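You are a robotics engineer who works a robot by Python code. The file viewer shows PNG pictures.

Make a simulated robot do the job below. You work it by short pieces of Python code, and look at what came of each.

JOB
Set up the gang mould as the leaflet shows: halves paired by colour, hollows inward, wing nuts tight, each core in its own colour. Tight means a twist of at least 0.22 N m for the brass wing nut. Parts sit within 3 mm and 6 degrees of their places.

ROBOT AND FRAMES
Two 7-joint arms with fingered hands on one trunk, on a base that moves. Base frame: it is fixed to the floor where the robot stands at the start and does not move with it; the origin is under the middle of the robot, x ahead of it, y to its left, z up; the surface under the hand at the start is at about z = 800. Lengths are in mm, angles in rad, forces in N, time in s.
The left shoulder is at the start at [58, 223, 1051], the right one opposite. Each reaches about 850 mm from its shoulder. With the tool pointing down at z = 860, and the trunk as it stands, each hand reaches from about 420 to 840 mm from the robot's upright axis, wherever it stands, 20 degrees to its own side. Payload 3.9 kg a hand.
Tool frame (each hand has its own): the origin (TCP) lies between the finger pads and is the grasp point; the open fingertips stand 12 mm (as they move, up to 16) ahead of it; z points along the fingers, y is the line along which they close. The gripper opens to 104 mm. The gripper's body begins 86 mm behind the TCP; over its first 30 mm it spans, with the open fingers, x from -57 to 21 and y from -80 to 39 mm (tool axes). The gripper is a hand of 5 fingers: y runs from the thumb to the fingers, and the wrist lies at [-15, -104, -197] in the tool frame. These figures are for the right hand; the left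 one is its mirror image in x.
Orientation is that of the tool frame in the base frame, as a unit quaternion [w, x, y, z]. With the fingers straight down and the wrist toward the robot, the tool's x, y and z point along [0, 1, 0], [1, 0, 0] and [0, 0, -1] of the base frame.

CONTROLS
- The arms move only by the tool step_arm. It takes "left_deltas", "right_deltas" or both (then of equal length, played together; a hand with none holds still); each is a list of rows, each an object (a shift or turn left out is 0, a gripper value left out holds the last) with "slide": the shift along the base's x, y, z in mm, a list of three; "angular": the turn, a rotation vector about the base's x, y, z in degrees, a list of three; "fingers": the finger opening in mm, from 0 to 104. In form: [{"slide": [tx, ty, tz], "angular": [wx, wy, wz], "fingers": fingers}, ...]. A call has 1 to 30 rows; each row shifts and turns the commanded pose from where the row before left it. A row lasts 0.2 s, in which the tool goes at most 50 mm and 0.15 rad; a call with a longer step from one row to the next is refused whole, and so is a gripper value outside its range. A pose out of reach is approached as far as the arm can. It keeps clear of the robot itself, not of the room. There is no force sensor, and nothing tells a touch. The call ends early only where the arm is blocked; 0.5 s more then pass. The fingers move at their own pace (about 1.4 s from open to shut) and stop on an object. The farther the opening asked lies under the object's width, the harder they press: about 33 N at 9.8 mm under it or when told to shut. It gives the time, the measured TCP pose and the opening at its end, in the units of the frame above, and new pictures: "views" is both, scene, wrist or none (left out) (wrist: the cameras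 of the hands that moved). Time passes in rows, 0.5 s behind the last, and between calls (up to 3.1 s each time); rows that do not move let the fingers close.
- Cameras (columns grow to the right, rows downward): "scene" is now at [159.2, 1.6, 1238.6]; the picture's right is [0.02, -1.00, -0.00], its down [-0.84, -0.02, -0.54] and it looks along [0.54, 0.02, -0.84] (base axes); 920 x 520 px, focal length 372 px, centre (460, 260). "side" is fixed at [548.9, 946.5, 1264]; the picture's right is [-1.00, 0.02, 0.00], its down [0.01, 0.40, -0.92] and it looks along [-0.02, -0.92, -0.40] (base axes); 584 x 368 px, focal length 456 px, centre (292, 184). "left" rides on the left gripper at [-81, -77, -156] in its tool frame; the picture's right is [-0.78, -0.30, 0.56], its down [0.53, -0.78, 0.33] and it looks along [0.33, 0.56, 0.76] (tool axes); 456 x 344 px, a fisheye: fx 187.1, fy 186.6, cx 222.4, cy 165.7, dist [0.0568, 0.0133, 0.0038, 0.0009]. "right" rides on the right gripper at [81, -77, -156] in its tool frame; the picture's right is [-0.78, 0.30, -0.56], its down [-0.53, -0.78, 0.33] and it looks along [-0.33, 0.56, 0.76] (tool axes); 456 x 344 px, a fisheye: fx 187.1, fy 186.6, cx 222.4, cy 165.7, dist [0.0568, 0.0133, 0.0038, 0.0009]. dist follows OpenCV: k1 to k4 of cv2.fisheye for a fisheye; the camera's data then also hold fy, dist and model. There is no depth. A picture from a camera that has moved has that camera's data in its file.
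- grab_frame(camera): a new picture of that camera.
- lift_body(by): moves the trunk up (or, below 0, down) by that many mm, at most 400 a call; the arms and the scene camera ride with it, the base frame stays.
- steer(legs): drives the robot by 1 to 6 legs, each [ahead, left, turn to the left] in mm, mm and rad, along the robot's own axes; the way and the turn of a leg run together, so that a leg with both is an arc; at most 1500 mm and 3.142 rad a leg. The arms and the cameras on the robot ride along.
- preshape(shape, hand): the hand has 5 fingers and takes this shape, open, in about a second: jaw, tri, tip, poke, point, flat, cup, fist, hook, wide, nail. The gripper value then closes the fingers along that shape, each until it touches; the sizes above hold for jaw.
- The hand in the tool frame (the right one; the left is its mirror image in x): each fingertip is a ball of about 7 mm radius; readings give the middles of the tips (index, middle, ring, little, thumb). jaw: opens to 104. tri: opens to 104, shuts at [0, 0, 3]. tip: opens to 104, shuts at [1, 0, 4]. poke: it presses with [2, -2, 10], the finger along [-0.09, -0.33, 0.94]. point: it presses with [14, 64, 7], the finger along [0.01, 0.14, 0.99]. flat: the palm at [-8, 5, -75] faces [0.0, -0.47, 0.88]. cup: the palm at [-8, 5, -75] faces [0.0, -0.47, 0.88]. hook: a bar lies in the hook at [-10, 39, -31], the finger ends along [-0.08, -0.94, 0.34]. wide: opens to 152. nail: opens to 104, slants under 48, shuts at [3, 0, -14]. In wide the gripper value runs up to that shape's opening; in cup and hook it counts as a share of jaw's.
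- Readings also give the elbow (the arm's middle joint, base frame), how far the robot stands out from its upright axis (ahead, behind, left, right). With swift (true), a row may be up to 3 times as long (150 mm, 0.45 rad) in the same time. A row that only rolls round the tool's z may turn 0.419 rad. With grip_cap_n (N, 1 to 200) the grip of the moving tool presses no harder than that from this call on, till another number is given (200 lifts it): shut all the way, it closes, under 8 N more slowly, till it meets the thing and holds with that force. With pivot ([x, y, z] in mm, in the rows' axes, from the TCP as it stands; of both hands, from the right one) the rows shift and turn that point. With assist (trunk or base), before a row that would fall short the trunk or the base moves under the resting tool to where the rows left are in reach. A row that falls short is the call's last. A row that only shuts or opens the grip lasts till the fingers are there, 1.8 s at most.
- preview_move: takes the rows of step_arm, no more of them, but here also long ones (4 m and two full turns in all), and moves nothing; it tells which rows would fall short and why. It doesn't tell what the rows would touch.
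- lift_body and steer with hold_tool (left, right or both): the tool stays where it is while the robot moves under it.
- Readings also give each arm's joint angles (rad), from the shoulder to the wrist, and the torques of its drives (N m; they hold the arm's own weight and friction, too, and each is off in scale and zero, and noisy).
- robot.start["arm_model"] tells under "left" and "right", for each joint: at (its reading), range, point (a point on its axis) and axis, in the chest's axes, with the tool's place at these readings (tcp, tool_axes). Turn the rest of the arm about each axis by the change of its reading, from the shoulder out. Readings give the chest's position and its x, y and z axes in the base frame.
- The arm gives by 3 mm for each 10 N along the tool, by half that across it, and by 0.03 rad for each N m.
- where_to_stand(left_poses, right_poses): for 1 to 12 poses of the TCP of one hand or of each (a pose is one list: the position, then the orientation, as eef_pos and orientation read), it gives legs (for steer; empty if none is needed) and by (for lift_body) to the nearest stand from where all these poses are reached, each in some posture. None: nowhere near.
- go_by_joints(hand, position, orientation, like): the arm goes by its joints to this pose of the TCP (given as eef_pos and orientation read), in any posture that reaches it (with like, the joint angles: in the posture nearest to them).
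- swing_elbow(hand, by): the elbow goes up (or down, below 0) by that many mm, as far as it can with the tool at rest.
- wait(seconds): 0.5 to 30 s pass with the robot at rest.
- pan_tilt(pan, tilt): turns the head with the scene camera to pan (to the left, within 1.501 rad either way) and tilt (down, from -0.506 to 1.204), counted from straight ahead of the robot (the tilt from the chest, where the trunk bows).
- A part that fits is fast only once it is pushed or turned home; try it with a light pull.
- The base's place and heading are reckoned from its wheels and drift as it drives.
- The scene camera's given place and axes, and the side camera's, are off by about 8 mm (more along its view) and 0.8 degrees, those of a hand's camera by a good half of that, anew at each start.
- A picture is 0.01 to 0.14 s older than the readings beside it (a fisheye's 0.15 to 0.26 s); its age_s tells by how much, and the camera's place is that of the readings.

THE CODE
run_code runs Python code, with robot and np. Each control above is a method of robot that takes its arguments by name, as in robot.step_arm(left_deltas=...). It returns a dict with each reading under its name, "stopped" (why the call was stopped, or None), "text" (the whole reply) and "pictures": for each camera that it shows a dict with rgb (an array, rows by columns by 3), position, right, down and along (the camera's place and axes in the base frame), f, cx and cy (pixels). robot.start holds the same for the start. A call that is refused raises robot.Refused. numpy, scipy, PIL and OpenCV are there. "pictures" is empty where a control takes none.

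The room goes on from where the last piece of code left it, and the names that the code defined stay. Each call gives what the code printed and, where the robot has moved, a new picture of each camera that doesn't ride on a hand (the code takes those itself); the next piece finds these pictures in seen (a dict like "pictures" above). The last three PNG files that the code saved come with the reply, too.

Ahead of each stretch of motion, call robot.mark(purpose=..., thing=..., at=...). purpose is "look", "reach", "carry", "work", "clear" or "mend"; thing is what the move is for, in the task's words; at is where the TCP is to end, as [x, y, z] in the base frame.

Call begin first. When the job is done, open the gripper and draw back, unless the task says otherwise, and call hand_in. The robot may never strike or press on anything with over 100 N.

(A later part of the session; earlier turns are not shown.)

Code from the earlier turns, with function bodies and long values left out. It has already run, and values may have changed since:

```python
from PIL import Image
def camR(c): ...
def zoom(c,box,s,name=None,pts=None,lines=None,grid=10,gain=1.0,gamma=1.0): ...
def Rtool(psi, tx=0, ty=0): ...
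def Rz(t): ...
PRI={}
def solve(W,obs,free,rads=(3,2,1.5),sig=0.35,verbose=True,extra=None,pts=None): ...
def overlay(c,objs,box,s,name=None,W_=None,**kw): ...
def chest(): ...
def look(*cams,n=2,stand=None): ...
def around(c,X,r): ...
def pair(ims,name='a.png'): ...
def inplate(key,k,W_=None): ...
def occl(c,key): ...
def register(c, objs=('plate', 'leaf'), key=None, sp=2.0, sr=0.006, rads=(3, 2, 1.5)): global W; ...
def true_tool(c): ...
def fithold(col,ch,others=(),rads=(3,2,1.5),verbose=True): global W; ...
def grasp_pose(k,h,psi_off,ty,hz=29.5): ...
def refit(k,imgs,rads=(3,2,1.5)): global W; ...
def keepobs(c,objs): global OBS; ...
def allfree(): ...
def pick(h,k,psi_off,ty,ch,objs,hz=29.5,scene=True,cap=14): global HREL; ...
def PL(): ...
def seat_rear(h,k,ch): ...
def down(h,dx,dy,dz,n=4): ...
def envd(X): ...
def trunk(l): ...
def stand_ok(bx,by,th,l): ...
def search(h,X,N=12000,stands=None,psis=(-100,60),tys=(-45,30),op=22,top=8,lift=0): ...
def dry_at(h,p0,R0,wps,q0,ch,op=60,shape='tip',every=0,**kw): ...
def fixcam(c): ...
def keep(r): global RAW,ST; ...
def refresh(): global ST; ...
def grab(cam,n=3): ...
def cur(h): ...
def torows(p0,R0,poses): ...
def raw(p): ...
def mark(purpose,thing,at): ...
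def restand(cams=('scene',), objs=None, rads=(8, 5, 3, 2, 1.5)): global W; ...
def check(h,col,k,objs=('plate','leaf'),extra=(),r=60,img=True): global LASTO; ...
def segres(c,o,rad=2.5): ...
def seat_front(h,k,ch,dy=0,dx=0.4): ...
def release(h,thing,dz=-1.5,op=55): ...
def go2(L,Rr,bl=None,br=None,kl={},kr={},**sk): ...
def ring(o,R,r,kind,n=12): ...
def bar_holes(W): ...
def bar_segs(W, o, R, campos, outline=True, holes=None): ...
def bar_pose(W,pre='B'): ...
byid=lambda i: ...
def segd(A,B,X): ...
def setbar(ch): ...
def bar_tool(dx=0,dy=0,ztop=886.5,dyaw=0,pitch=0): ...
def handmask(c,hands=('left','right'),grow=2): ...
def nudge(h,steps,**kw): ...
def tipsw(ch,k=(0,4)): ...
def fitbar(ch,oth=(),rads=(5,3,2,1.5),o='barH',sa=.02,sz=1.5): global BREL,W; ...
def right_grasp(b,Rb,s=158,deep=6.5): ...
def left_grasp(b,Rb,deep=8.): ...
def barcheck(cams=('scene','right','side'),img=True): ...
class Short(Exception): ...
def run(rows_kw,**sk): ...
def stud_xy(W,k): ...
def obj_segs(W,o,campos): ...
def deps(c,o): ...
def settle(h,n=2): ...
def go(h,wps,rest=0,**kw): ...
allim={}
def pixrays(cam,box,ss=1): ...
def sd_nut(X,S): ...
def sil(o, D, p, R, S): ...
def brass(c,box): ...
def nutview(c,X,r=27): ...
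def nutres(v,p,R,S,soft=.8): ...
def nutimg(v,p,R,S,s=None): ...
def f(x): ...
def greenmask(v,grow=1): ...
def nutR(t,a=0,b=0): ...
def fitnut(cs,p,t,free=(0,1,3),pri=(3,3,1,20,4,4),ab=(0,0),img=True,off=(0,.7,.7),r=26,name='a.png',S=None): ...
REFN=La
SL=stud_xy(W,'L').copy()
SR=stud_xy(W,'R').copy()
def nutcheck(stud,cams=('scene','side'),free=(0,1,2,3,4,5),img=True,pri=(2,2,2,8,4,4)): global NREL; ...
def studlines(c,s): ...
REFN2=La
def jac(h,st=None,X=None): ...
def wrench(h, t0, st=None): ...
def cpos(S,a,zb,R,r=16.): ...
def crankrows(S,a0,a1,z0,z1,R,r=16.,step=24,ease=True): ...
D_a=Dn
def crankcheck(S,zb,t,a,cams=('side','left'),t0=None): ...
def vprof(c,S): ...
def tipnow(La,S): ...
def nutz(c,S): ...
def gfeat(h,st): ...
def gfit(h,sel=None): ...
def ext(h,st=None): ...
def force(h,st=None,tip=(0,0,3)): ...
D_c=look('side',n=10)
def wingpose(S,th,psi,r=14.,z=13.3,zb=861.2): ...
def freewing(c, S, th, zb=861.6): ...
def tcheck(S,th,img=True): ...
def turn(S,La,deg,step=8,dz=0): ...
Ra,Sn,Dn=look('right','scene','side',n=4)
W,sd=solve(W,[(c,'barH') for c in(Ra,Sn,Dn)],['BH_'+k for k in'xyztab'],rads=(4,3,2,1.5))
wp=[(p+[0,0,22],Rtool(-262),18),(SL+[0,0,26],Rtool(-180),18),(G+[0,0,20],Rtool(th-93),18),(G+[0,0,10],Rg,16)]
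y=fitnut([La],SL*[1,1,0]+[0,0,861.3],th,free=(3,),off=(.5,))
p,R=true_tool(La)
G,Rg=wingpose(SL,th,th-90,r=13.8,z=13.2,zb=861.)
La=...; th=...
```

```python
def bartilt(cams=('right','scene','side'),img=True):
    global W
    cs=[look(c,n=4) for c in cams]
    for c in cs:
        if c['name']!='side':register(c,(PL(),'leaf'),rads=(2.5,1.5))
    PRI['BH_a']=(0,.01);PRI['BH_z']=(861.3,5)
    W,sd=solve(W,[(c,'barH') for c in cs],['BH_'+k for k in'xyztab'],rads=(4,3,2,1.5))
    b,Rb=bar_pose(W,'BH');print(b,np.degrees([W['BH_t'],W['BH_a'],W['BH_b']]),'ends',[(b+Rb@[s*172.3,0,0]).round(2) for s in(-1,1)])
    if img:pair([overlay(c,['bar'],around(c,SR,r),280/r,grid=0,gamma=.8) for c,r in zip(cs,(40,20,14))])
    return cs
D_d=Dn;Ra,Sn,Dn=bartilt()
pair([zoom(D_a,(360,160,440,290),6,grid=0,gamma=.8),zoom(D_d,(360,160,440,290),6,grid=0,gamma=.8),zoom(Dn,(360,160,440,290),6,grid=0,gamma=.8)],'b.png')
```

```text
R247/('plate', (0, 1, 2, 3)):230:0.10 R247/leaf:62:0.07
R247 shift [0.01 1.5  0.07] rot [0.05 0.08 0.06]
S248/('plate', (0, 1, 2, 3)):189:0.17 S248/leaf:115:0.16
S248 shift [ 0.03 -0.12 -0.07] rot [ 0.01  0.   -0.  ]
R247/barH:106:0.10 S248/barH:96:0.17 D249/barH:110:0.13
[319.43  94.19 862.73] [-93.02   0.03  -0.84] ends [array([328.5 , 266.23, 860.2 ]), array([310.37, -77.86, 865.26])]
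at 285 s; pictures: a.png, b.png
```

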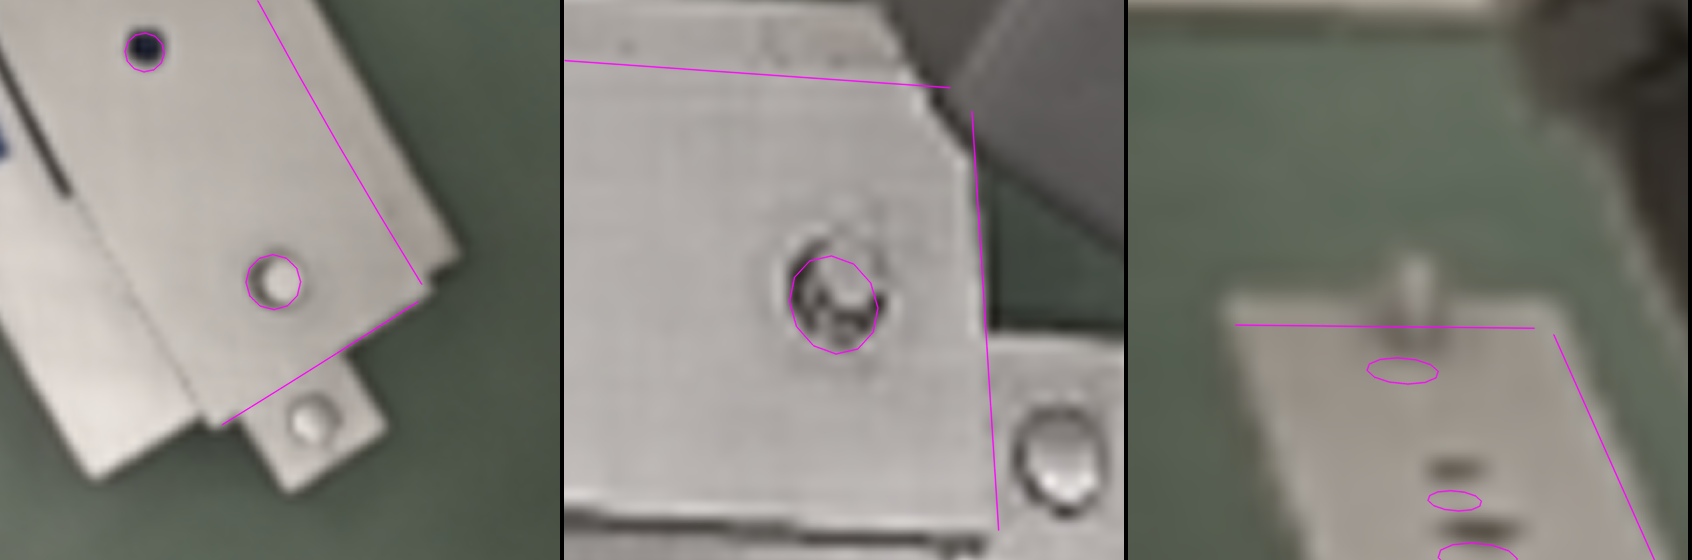

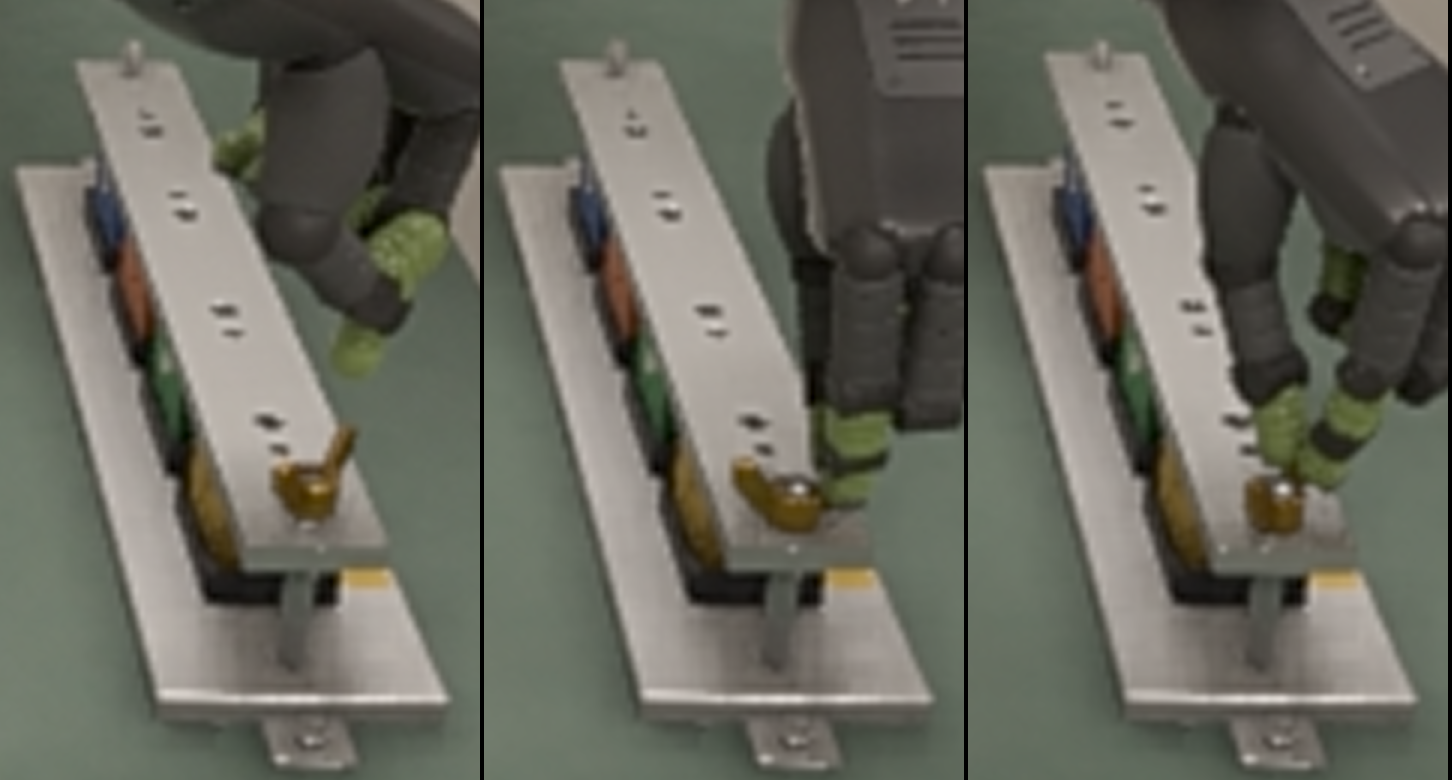

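```python
p,R=true_tool(La);deg=-128
n=16;mark('mend','wing nut',SL*[1,1,0]+Rz(np.radians(-deg))@(p-SL*[1,1,0]))
run({'left_deltas':[{'slide':[0,0,.4/n],'angular':[0,0,-deg/n]}]*n+[{'slide':[0,0,0.]}]},pivot=[float(a) for a in (SL-p)*[1,1,0]])
Ra,Sn,Dn=bartilt(img=False)
La,th=tcheck(SL,th+125)
```

```text
R250/('plate', (0, 1, 2, 3)):232:0.12 R250/leaf:64:0.05
R250 shift [ 0.78 -0.32 -0.79] rot [-0.05  0.04  0.09]
S251/('plate', (0, 1, 2, 3)):206:0.16 S251/leaf:115:0.16
S251 shift [-0.08 -0.24 -0.03] rot [ 0.03 -0.    0.  ]
R250/barH:110:0.11 S251/barH:99:0.17 D252/barH:8:0.74
[319.14  94.14 861.09] [-93.34   0.02  -0.23] ends [array([329.19, 266.14, 860.4 ]), array([309.09, -77.87, 861.78])]
L253/('plate', (0, 1, 2, 3)):150:0.19 L253/bar:149:0.10 L253/leaf:39:0.12
L253 shift [ 0.74 -0.02  0.55] rot [ 0.15 -0.13 -1.14]
psi -104 nut -32.9 F [1.85 4.57 1.14] tangential -4.8 radial -0.9 w 0.4 tips along,across,z [12.77  4.   11.62 13.29 -7.07 13.7 ] in tool [-2.4  4.1  3.6  1.7 -6.2  1.5]
at 289 s; pictures: scene, side, a.png
```

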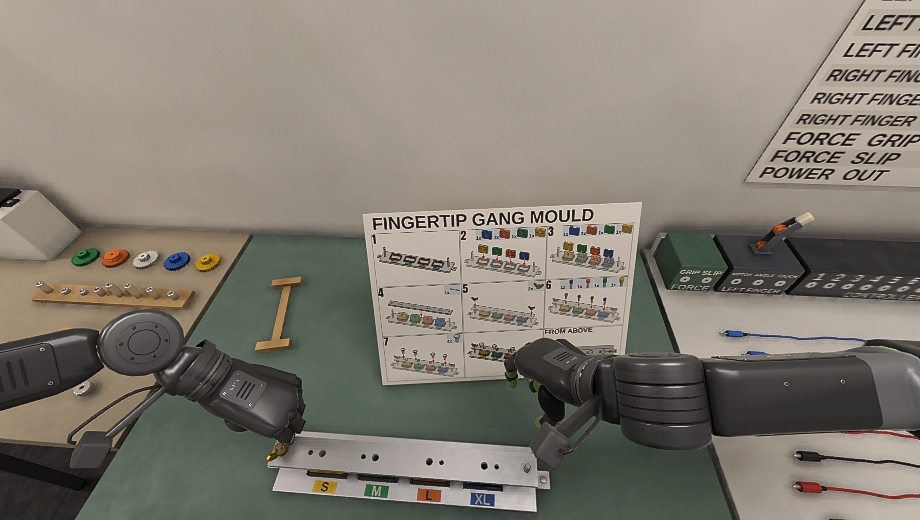

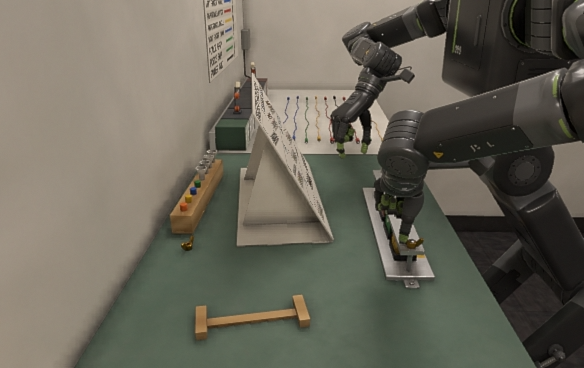

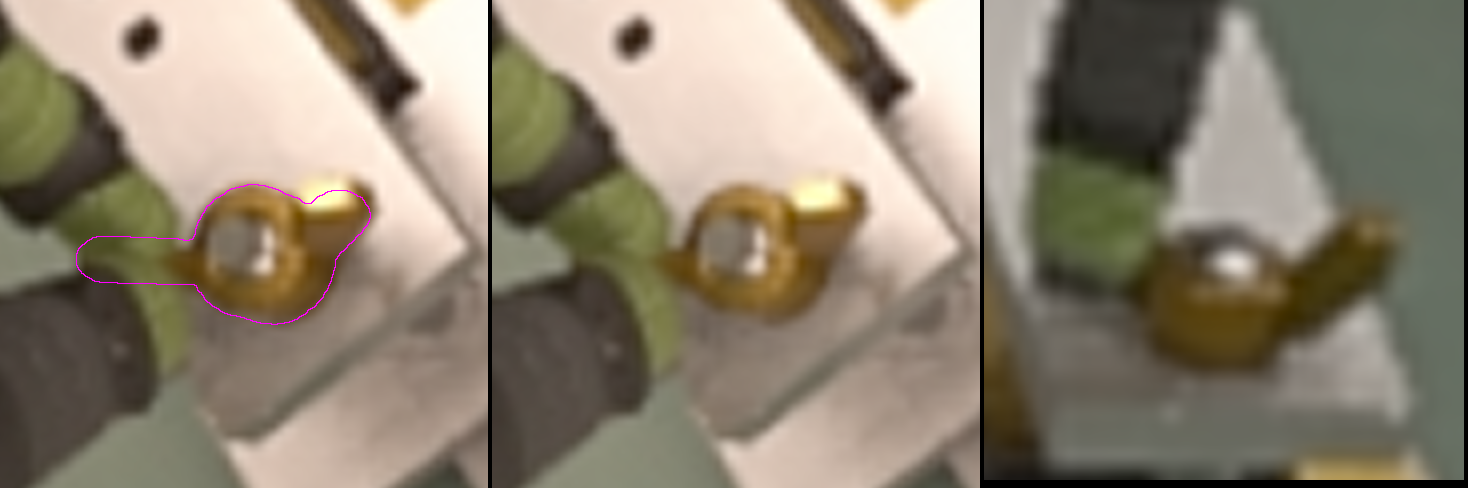

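```python
TH1=th
for o in (La,REFN,REFN2):allim[o['id']]=o
N2=np.array([735,169,803.])
cs=[allim['L79'],allim['L77'],D_c]
for t_ in(60,90,120):y=fitnut(cs,N2,t_,pri=(4,4,1,40,1,1),off=(.7,.7,.7))
```

```text
nut [736.2  167.19 803.  ] turn,tilts [66.08  0.    0.  ] sd [0.48 0.51 0.48] cost 138
nut [736.2  167.19 803.  ] turn,tilts [66.08  0.    0.  ] sd [0.48 0.51 0.48] cost 138
nut [736.19 167.19 803.  ] turn,tilts [66.1  0.   0. ] sd [0.49 0.51 0.48] cost 139
at 289 s; pictures: a.png
```

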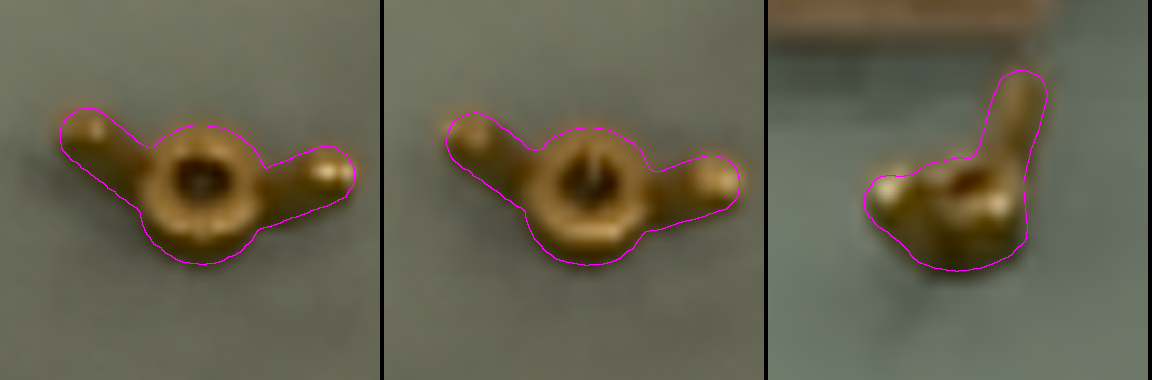

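```python
N2=y[:3].copy();t2=y[3]
p,R=true_tool(La);Rg=Rtool(t2-90);G=N2+[0,0,9.0]-Rg[:,1]*1.0
wp=[(p+[0,0,45],R),(np.array([480,320,925.]),Rtool(-70)),(np.array([670,270,890.]),Rtool(-35)),(G+[0,10,50],Rg),(G+[0,0,32],Rg),(G,Rg)]
o=dry_at('left',p,R,wp,ST['left_joint angles'],chest(),op=30,shape='tip',every=3)
for ps_ in(-60,-90,-120,-150):
    Rs=Rtool(ps_);T=SR+[0,0,13]
    wp2=[(G+[0,6,55],Rg),(np.array([660,285,900.]),Rtool(-40)),(np.array([450,300,930.]),Rtool(-75)),(np.array([340,100,935.]),Rtool((ps_-75)/2)),(T+[0,10,25],Rs),(T,Rs),(T+[0,0,-12],Rs),(T+[0,0,-12],Rtool(ps_-60)),(T+[0,0,-12],Rtool(ps_-120))]
    print(ps_);o2=dry_at('left',G,Rg,wp2,o[-1][0],chest(),op=10,shape='tip',every=5)
```

```text
sim: rows 21 max err 0.0 end q [ 1.4   0.43 -2.05  1.    1.52 -0.39  0.32] elbow [ 416.  344. 1165.] {('arm', 'leaf'): (37, 18, 9), ('hand', 'leaf'): (3, 16, 3), ('hand', 'gusset'): (34, 20, 3), ('hand', 'wall'): (27, 20, 15), ('hand', 'table'): (-3, 20, 9)}
   margins [1.43 0.84 0.51 0.3  0.83 1.02 1.64] self 121 min elbow bend 1.00
    [ 1.42  1.44 -1.91  2.18  1.94 -0.92 -1.36] [ 176.  545. 1212.] [ 381.  357. 1090.]
    [ 1.49  1.46 -1.85  2.09  2.01 -0.95 -1.24] [ 171.  546. 1217.] [ 409.  385. 1120.]
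    [ 1.5   1.41 -1.83  1.91  2.04 -0.86 -1.09] [ 189.  543. 1217.] [ 447.  416. 1122.]
    [ 1.51  1.24 -1.85  1.74  1.96 -0.71 -0.79] [ 241.  526. 1214.] [ 498.  402. 1111.]
    [ 1.52  1.01 -1.91  1.54  1.81 -0.57 -0.41] [ 306.  491. 1211.] [ 557.  366. 1096.]
    [ 1.53  0.73 -2.01  1.31  1.63 -0.47  0.05] [ 372.  428. 1208.] [ 613.  300. 1076.]
    [ 1.46  0.47 -2.06  1.08  1.5  -0.42  0.37] [ 415.  354. 1185.] [ 646.  224. 1037.]
-60
sim: rows 42 max err 14.1 end q [ 1.94 -0.4  -2.46  1.63 -0.11  0.83  0.85] elbow [ 401.   83. 1318.] {('arm', 'leaf'): (40, 0, 9), ('hand', 'leaf'): (3, 2, 3), ('hand', 'gusset'): (39, 0, 3), ('hand', 'wall'): (27, 0, 15), ('hand', 'table'): (14, 0, 9)}
   margins [0.94 0.   0.   0.   0.88 0.75 1.78] self 27 min elbow bend 1.05
    [ 1.44  0.46 -2.06  1.05  1.51 -0.41  0.35] [ 415.  351. 1177.] [ 646.  226. 1026.]
    [ 1.52  0.91 -1.91  1.4   1.84 -0.56 -0.36] [ 333.  470. 1209.] [ 590.  356. 1096.]
    [ 1.52  1.28 -1.85  1.82  1.96 -0.75 -0.85] [ 229.  531. 1216.] [ 482.  396. 1118.]
    [ 1.53  1.35 -1.91  2.33  1.5  -0.68 -0.34] [ 206.  538. 1217.] [ 374.  301. 1130.]
    [ 1.4   0.6  -1.93  2.51  0.55 -1.05  1.05] [ 393.  392. 1170.] [ 292.  110. 1120.]
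    [ 1.32  0.27 -1.98  2.25  0.53 -0.95  0.99] [ 426.  293. 1139.] [ 297.   27. 1072.]
    [ 1.78  0.03 -2.32  2.06  1.13 -0.19  0.3 ] [ 442.  219. 1280.] [ 363.   13. 1072.]
    [ 2.03 -0.37 -2.57  1.82  0.46  0.52  0.74] [ 397.   95. 1345.] [ 407.  -36. 1072.]
    [ 1.95 -0.4  -2.47  1.64 -0.08  0.82  0.84] [ 400.   83. 1320.] [ 415.  -90. 1072.]
-90
sim: rows 42 max err 0.0 end q [ 1.39 -0.19 -1.9   1.52  2.   -1.53 -2.01] elbow [ 429.  143. 1163.] {('arm', 'leaf'): (40, 0, 9), ('hand', 'leaf'): (3, 2, 3), ('hand', 'gusset'): (39, 0, 3), ('hand', 'wall'): (27, 0, 15), ('hand', 'table'): (14, 0, 9)}
   margins [1.43 0.22 0.51 0.04 0.84 0.48 1.  ] self 54 min elbow bend 1.05
    [ 1.44  0.46 -2.06  1.05  1.51 -0.41  0.35] [ 415.  351. 1177.] [ 646.  226. 1026.]
    [ 1.52  0.91 -1.91  1.4   1.84 -0.56 -0.36] [ 333.  470. 1209.] [ 590.  356. 1096.]
    [ 1.52  1.28 -1.85  1.82  1.96 -0.75 -0.85] [ 229.  531. 1216.] [ 482.  396. 1118.]
    [ 1.53  1.33 -1.9   2.29  1.65 -0.72 -0.57] [ 215.  536. 1217.] [ 388.  303. 1130.]
    [ 1.37  0.67 -1.83  2.41  0.94 -0.83  0.38] [ 378.  412. 1167.] [ 333.  116. 1120.]
    [ 1.36  0.3  -1.93  2.11  1.11 -0.68  0.1 ] [ 427.  301. 1153.] [ 352.   19. 1072.]
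    [ 1.41  0.17 -1.92  1.87  1.85 -0.83 -1.  ] [ 438.  260. 1167.] [ 401.  -25. 1072.]
    [ 1.38 -0.01 -1.87  1.64  2.02 -1.25 -1.6 ] [ 437.  199. 1158.] [ 415.  -90. 1072.]
    [ 1.39 -0.18 -1.89  1.53  2.   -1.51 -1.99] [ 430.  146. 1162.] [ 395. -141. 1072.]
-120
sim: rows 43 max err 0.0 end q [ 1.39 -0.31 -1.92  1.51  1.87 -1.73 -2.35] elbow [ 417.  105. 1163.] {('arm', 'leaf'): (40, 0, 9), ('hand', 'leaf'): (2, 2, 3), ('hand', 'gusset'): (39, 0, 3), ('hand', 'wall'): (27, 0, 15), ('hand', 'table'): (15, 0, 9)}
   margins [1.43 0.09 0.51 0.14 0.88 0.28 0.66] self 41 min elbow bend 1.05
    [ 1.44  0.46 -2.06  1.05  1.51 -0.41  0.35] [ 415.  352. 1177.] [ 646.  226. 1027.]
    [ 1.52  0.92 -1.91  1.4   1.84 -0.56 -0.37] [ 331.  471. 1209.] [ 588.  358. 1096.]
    [ 1.52  1.29 -1.85  1.83  1.97 -0.75 -0.86] [ 226.  532. 1216.] [ 479.  397. 1119.]
    [ 1.53  1.3  -1.88  2.23  1.79 -0.78 -0.79] [ 222.  533. 1216.] [ 404.  307. 1130.]
    [ 1.48  0.74 -1.89  2.32  1.45 -0.72 -0.32] [ 370.  430. 1198.] [ 372.  136. 1124.]
    [ 1.36  0.25 -1.89  1.97  1.58 -0.75 -0.59] [ 431.  286. 1153.] [ 383.   -2. 1072.]
    [ 1.33  0.09 -1.82  1.73  1.93 -1.14 -1.36] [ 435.  231. 1144.] [ 414.  -62. 1072.]
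    [ 1.35 -0.12 -1.84  1.55  1.97 -1.49 -1.87] [ 430.  163. 1149.] [ 403. -129. 1072.]
    [ 1.38 -0.29 -1.91  1.5   1.89 -1.71 -2.29] [ 419.  111. 1161.] [ 358. -172. 1072.]
-150
sim: rows 46 max err 0.0 end q [ 1.43 -0.4  -1.98  1.59  1.71 -1.8  -2.68] elbow [ 408.   78. 1178.] {('arm', 'leaf'): (40, 0, 9), ('hand', 'leaf'): (2, 2, 3), ('hand', 'gusset'): (39, 0, 3), ('hand', 'wall'): (27, 0, 15), ('hand', 'table'): (15, 0, 9)}
   margins [1.43 0.   0.51 0.22 0.87 0.2  0.32] self 34 min elbow bend 1.05
    [ 1.44  0.46 -2.06  1.05  1.51 -0.41  0.35] [ 415.  351. 1177.] [ 646.  226. 1027.]
    [ 1.52  0.91 -1.91  1.4   1.84 -0.56 -0.37] [ 332.  470. 1209.] [ 589.  356. 1096.]
    [ 1.52  1.28 -1.85  1.82  1.96 -0.75 -0.85] [ 228.  531. 1216.] [ 481.  396. 1118.]
    [ 1.52  1.31 -1.86  2.15  1.91 -0.85 -0.97] [ 219.  534. 1217.] [ 421.  326. 1129.]
    [ 1.51  0.88 -1.88  2.28  1.76 -0.82 -0.8 ] [ 339.  464. 1207.] [ 396.  177. 1130.]
    [ 1.44  0.31 -1.81  1.99  1.88 -0.96 -1.02] [ 431.  305. 1178.] [ 408.   10. 1113.]
    [ 1.34  0.03 -1.83  1.68  1.97 -1.22 -1.49] [ 435.  215. 1146.] [ 415.  -78. 1072.]
    [ 1.36 -0.17 -1.86  1.53  1.97 -1.55 -1.98] [ 428.  148. 1153.] [ 394. -142. 1072.]
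    [ 1.4  -0.33 -1.94  1.52  1.85 -1.74 -2.41] [ 415.   98. 1168.] [ 339. -180. 1072.]
    [ 1.43 -0.4  -1.98  1.59  1.71 -1.8  -2.68] [ 408.   78. 1178.] [ 295. -183. 1072.]
at 289 s; pictures: none, as the robot has not moved
```

```python
wp=[(np.array([480,315,915.]),Rtool(-68),60),(np.array([660,290,880.]),Rtool(-36),36),(np.array([730,245,852.]),Rtool(-25),28),(G+[0,0,32],Rg,26)]
o=dry_at('left',p+[0,0,40],R,wp,ST['left_joint angles'],chest(),op=30,shape='tip',every=0,f0=90)
pr_,Rr_=cur('right')
wr=[(np.array([395,-180,915.]),Rtool(48)),(np.array([395,-290,905.]),Rtool(70))]
o2=dry_at('right',pr_,Rr_,wr,ST['right_joint angles'],chest(),op=50,shape='tip',every=2)
```

```text
sim: rows 20 max err 0.0 end q [ 1.49  0.46 -2.11  1.08  1.53 -0.41  0.37] elbow [ 417.  352. 1193.] {('arm', 'leaf'): (36, 19, 9), ('hand', 'leaf'): (30, 17, 3), ('hand', 'gusset'): (40, 19, 3), ('hand', 'wall'): (27, 19, 15), ('hand', 'table'): (29, 19, 9)}
   margins [1.47 0.86 0.46 0.32 0.85 1.04 1.69] self 125 min elbow bend 1.08
sim: rows 10 max err 0.2 end q [ 1.32  1.55 -1.78  2.17  1.81 -0.7  -0.87] elbow [ 142. -551. 1218.] {}
   margins [1.64 1.01 0.78 0.   1.05 0.86 1.84] self 88 min elbow bend 2.17
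    [ 1.07  0.95 -1.62  2.51  0.48 -1.15  1.16] [ 299. -478. 1127.] [ 313. -175. 1108.]
    [ 1.16  1.17 -1.67  2.49  0.63 -0.9   0.84] [ 250. -518. 1166.] [ 326. -230. 1110.]
    [ 1.26  1.38 -1.75  2.41  0.96 -0.67  0.31] [ 196. -541. 1199.] [ 343. -291. 1110.]
    [ 1.32  1.5  -1.78  2.28  1.5  -0.61 -0.42] [ 157. -549. 1213.] [ 360. -352. 1106.]
    [ 1.32  1.55 -1.78  2.19  1.77 -0.68 -0.8 ] [ 144. -551. 1217.] [ 371. -386. 1103.]
at 289 s; pictures: none, as the robot has not moved
```

```python
p,R=true_tool(La)
mark('clear','wing nut',p+[0,0,36])
keep(robot.step_arm(left_deltas=[{'fingers':18}]))
go('left',[(p+[0,0,20],R,22),(p+[14,6,40],Rtool(-98),40)],base=(p,R),f0=18,v=26,vend=10)
mark('reach','wing nut',G)
keep(robot.preshape(shape='tri',hand='left'))
go2(wp,wr,kl=dict(f0=90,v=38,vend=3),kr=dict(v=28))
settle('left',1)
La,Sn,Dn=look('left','scene','side');register(La,('leaf',))
y=fitnut([La],N2,t2);print(ST['left_width'],np.array(ST['left_fingertips'])[[0,1,4]],true_tool(La)[0])
Image.fromarray(zoom(La,(0,0,456,344),2.5,grid=0,gamma=.8)).save('b.png')
```

```text
left at [357.51 267.02 915.36] err [ 2.76  1.97 -1.04] w 37.5 q [1.445, 1.496, -1.861, 2.204, 1.948, -0.922, -1.243] elb [164.8, 546.8, 1214.5] t 291.6
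left [736.99 165.56 845.39] err [ 1.71 -2.03  1.39] q [1.506, 0.452, -2.126, 1.098, 1.508, -0.401, 0.41] elb [420.6, 352.3, 1195.2]
right [ 397.41 -290.88  902.96] err [ 2.41 -0.88 -2.04] q [1.257, 1.562, -1.719, 2.169, 1.813, -0.679, -0.887] elb [143.5, -548.5, 1219.5]
L255/leaf:0:0.00
L255 shift [0. 0. 0.] rot [0. 0. 0.]
nut [734.79 168.82 803.  ] turn,tilts [67.04  0.    0.  ] sd [0.13 0.17 0.75] cost 45
27.1 [[ -8.7  19.5   4. ]
 [  8.1  20.1   3.1]
 [  0.6 -20.5   2. ]] [736.95 165.42 845.35]
at 298 s; pictures: scene, side, a.png, b.png
```

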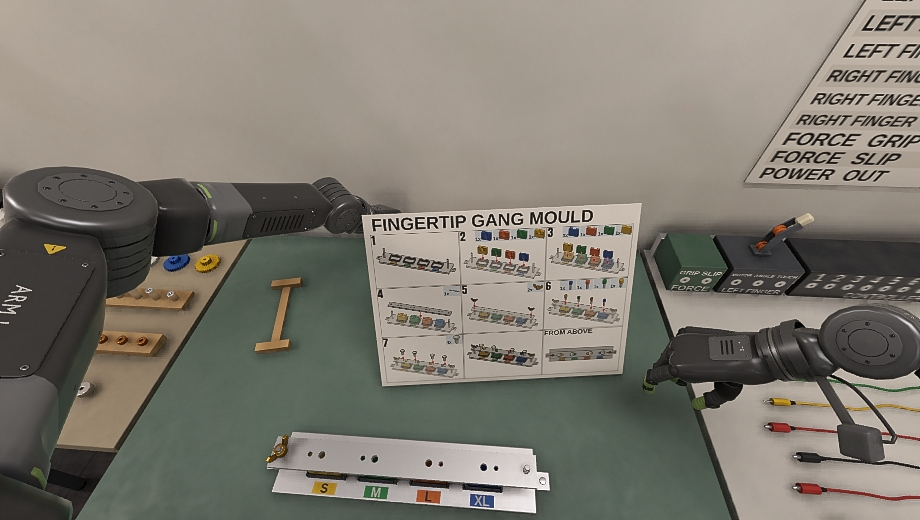

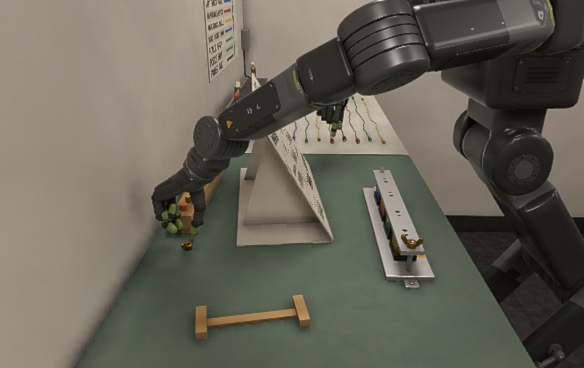

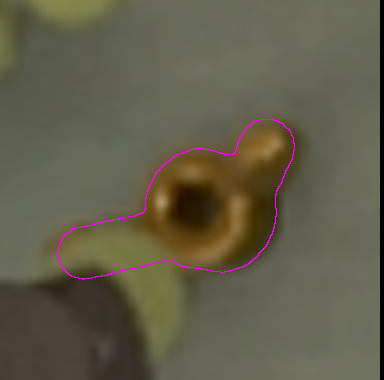

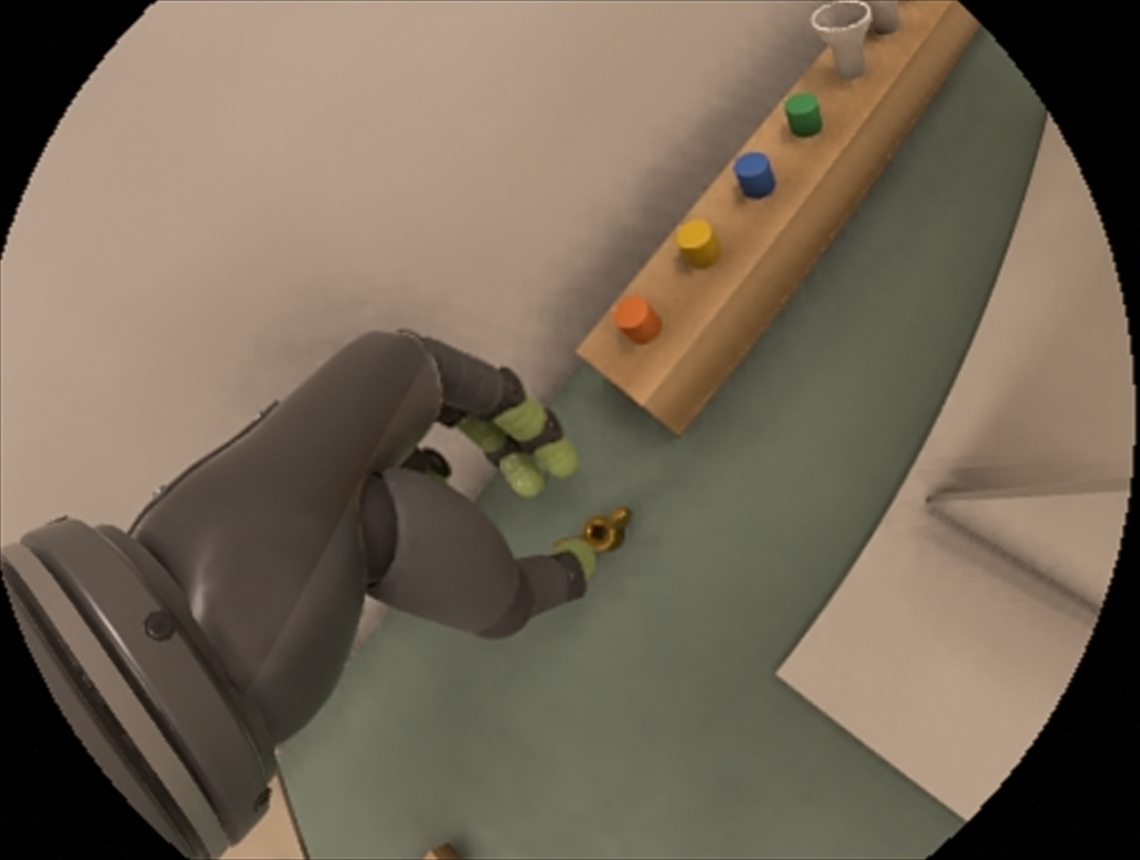

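```python
L255=La;allim['L255']=La
N2=y[:3].copy();t2=y[3];Rg=Rtool(t2-90);pt,Rt=true_tool(La)
G=N2+[0,0,8.8]-Rg[:,1]*1.2
mark('reach','wing nut',G)
go('left',[(G,Rg,23)],base=(pt,Rt),f0=27,v=14,acc=8,vend=3)
keep(robot.step_arm(left_deltas=[{'fingers':0},{'slide':[0,0,0.]}],grip_cap_n=14))
print(ST['left_width'],np.array(ST['left_fingertips'])[[0,1,4]])
La=look('left');allim[La['id']]=La
y=fitnut([La],N2,t2);p,R=true_tool(La);print(p,'in hand',R.T@(y[:3]-p))
bx=around(La,p,26);pair([zoom(REFN,bx,12,grid=10,gamma=.65),zoom(La,bx,12,grid=10,gamma=.65)],'c.png')
```

```text
left at [732.61 168.96 811.74] err [-1.07 -0.34 -0.06] w 23.6 q [1.433, 0.436, -2.121, 1.042, 1.478, -0.356, 0.424] elb [418.6, 344.5, 1178.5] t 299.1
9.8 [[ -8.6  10.7   4.6]
 [  9.6  10.4   4.6]
 [  0.2 -14.6   2.9]]
nut [734.06 167.85 803.  ] turn,tilts [59.6  0.   0. ] sd [0.15 0.15 0.71] cost 73
[732.73 169.25 812.08] in hand [-0.75  1.79  9.08]
at 300 s; pictures: scene, side, a.png, c.png
```

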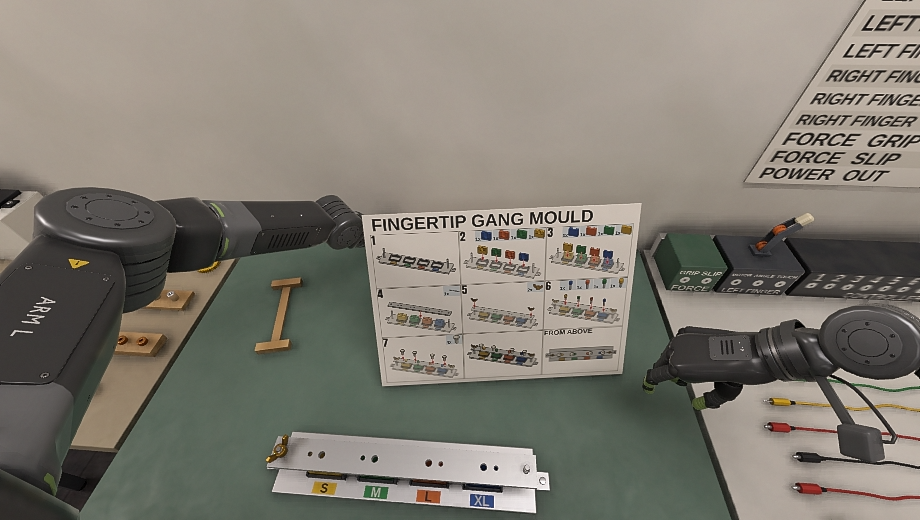

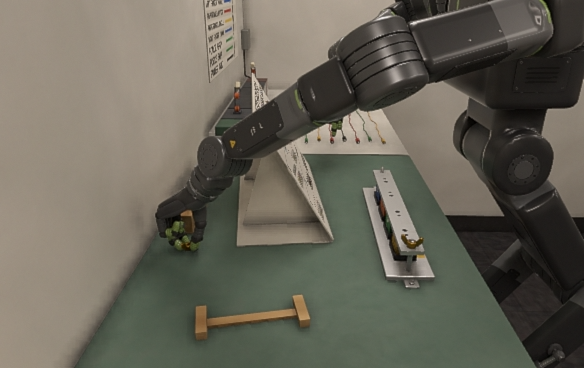

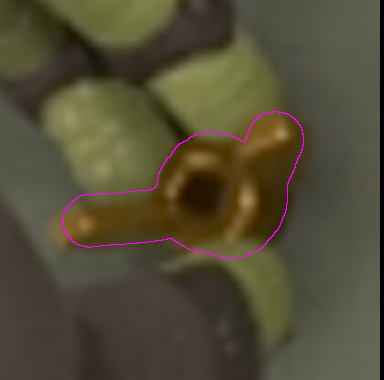

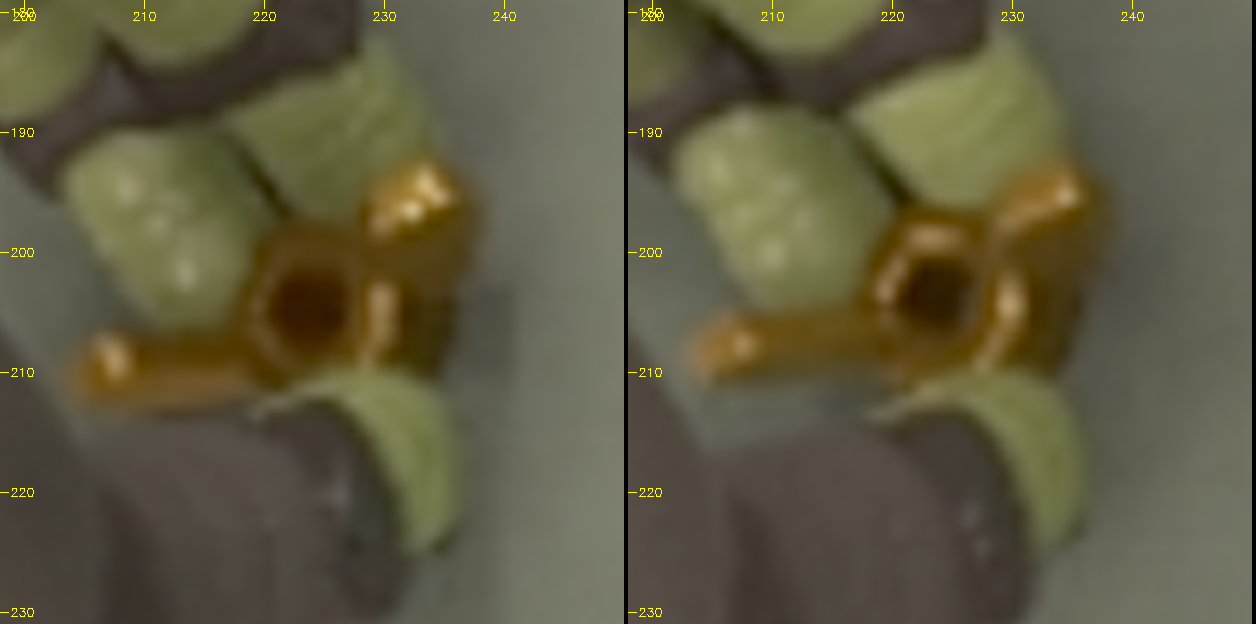

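```python
NREL=(np.array([-.8,1.7,9.0]),R.T@nutR(y[3]))
Rs=Rtool(-100);T=SR+[0,0,4]-Rs@NREL[0]
wp2=[(p+[0,4,36],R),(np.array([728,250,856.]),Rtool(-26)),(np.array([655,295,885.]),Rtool(-40)),(np.array([450,295,920.]),Rtool(-78)),(np.array([360,90,920.]),Rtool(-95)),(T+[3,18,22],Rs),(T+[0,0,7],Rs),(T,Rs)]
o=dry_at('left',p,R,wp2,ST['left_joint angles'],chest(),op=10,shape='tip',every=0,v=38,vend=3)
assert max(k[1] for k in o)<1
mark('carry','wing nut',T+[0,0,-11])
go('left',wp2,base=(p,R),v=38,acc=12,vend=3,rest=2)
La,oth,y=nutcheck(SR,cams=('scene','right'))
pair([overlay(c,['bar'],around(c,SR,r),500/2/r,grid=0,gamma=.8,lines=studlines(c,SR)) for c,r in zip([La]+oth,(30,20,20))],'b.png')
```

```text
sim: rows 28 max err 0.0 end q [ 1.29  0.34 -1.84  2.16  1.01 -0.79  0.2 ] elbow [ 420.  313. 1135.] {('arm', 'leaf'): (39, 0, 9), ('hand', 'leaf'): (28, 1, 3), ('hand', 'gusset'): (38, 0, 3), ('hand', 'wall'): (30, 0, 15), ('hand', 'table'): (14, 0, 12)}
   margins [1.46 0.74 0.45 0.19 0.86 1.18 1.95] self 108 min elbow bend 1.07
left at [311.14 -75.77 884.98] err [ 0.23  0.8  -1.52] w 5.3 q [1.276, 0.344, -1.834, 2.166, 0.993, -0.806, 0.218] elb [418.1, 315.5, 1129.9] t 307.1
L259/('plate', (0, 1, 2, 3)):129:0.20 L259/bar:115:0.17 L259/leaf:0:0.00
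L259 shift [ 1.22 -0.43  0.76] rot [0.06 0.19 0.03]
S260/('plate', (0, 1, 2, 3)):156:0.19 S260/bar:136:0.28 S260/leaf:101:0.17
S260 shift [ 0.67 -0.16  0.32] rot [ 0.02  0.06 -0.01]
R261/('plate', (0, 1, 2, 3)):64:0.14 R261/bar:15:0.30 R261/leaf:89:0.07
R261 shift [-0.03 -0.03  0.59] rot [-0.11  0.01  0.06]
predicted [310.81 -77.57 876.44] -16.401359541552356 -0.11817920548546598 0.22151821362380894 minus stud [0.97 0.54 2.94]
nut [308.48 -76.43 878.47] turn,tilts [-7.54 -0.31 -0.07] sd [0.49 0.47 0.87 0.76 1.54 1.12] cost 243
nut base minus stud top [-1.35  1.68  4.97] in hand [-3.29  0.95  6.98] w 5.3
at 307 s; pictures: scene, side, a.png, b.png
```

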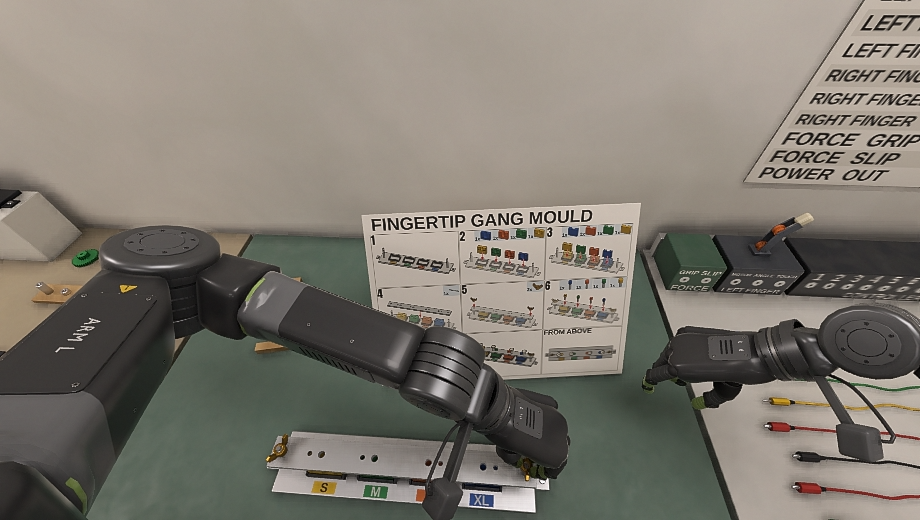

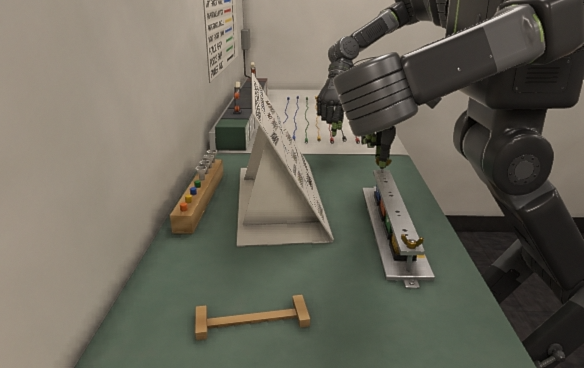

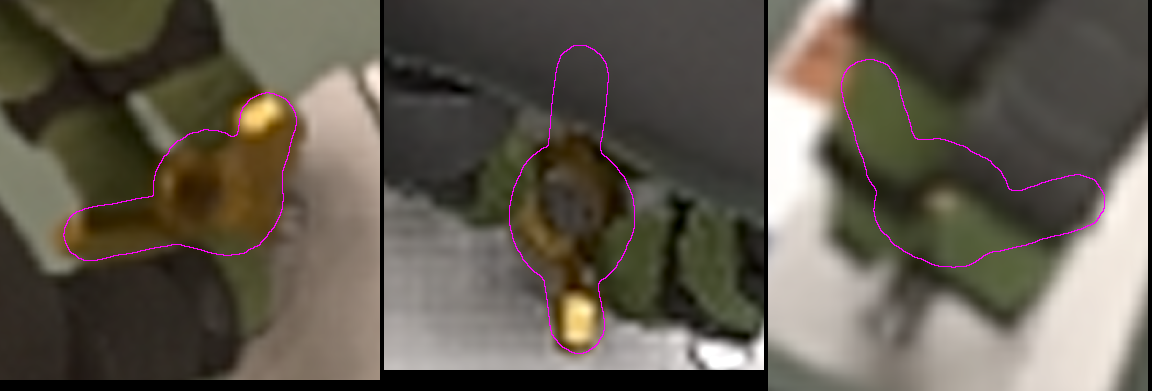

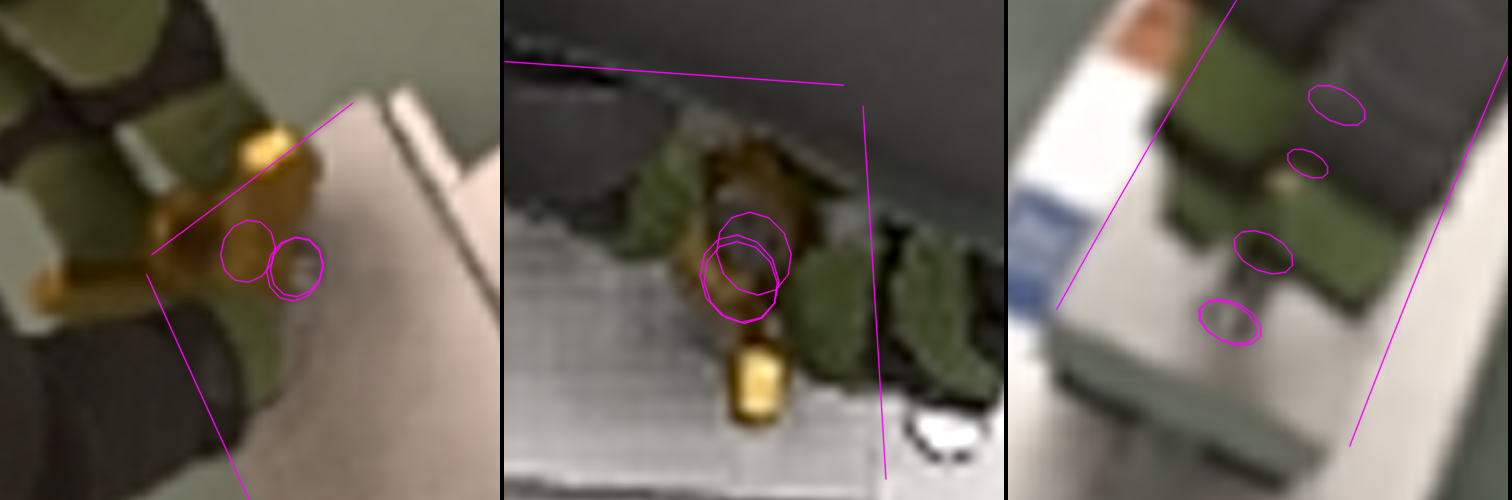

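```python
for k in'xyzt':W['B_'+k]=W['BH_'+k]
W['B_b']=W['BH_b'];W['B_a']=0.
Sn,Ra=oth
def regall(cs,rads=(2.5,1.5)):
    global W
    fr=[]
    for c in cs:
        if c['name']!='side':
            for j in range(6):PRI[f"i{c['id']}_{j}"]=(0,1.5 if j<3 else .004);fr.append(f"i{c['id']}_{j}")
    for k,s in(('x',.4),('y',.3),('t',.003),('z',.3),('b',.002)):PRI['B_'+k]=(W['B_'+k],s);fr.append('B_'+k)
    W,sd=solve(W,[(c,o) for c in cs for o in(PL(),'bar','leaf')],fr,rads=rads,verbose=False)
    for c in cs:
        if c['name']!='side':v=np.array([W[f"i{c['id']}_{j}"] for j in range(6)]);print(c['id'],'shift',camR(c)@v[:3],'rot',np.degrees(camR(c)@v[3:]))
    b,Rb=bar_pose(W,'B');print('bar ends',[(b+Rb@[s*172.3,0,0]).round(2) for s in(-1,1)])
regall([La,Sn,Ra,look('side')])
p,R=true_tool(La);o=p+R@NREL[0]
y=fitnut([La,Sn],o,-8,free=(0,1,2,3,4,5),pri=(2,2,1,8,3,3),off=(0,.3));print('nut base minus stud top',y[:3]-SR,'in hand',R.T@(y[:3]-p))
bx=around(La,p,26);pair([zoom(REFN2,bx,12,grid=10,gamma=.65),zoom(La,bx,12,grid=10,gamma=.5)],'c.png')
pair([overlay(c,['bar'],around(c,SR,r),500/2/r,grid=0,gamma=.6,lines=studlines(c,SR)) for c,r in zip([La,Sn],(30,14))]+[zoom(Sn,around(Sn,SR,14),18,grid=5,gamma=.55)],'b.png')
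```

```text
L259 shift [ 0.34 -0.22 -0.25] rot [-0.01 -0.04 -0.04]
S260 shift [ 0.25 -0.2   0.12] rot [ 0.02  0.03 -0.01]
R261 shift [-0.52  0.17  0.47] rot [-0.09  0.    0.01]
bar ends [array([328.76, 266.14, 860.5 ]), array([309.11, -77.9 , 861.79])]
nut [308.52 -76.73 877.13] turn,tilts [-7.57  0.05 -0.33] sd [0.46 0.45 0.82 0.75 1.45 1.08] cost 203
nut base minus stud top [-1.31  1.38  3.63] in hand [-2.85  1.14  7.65]
at 307 s; pictures: a.png, c.png, b.png
```

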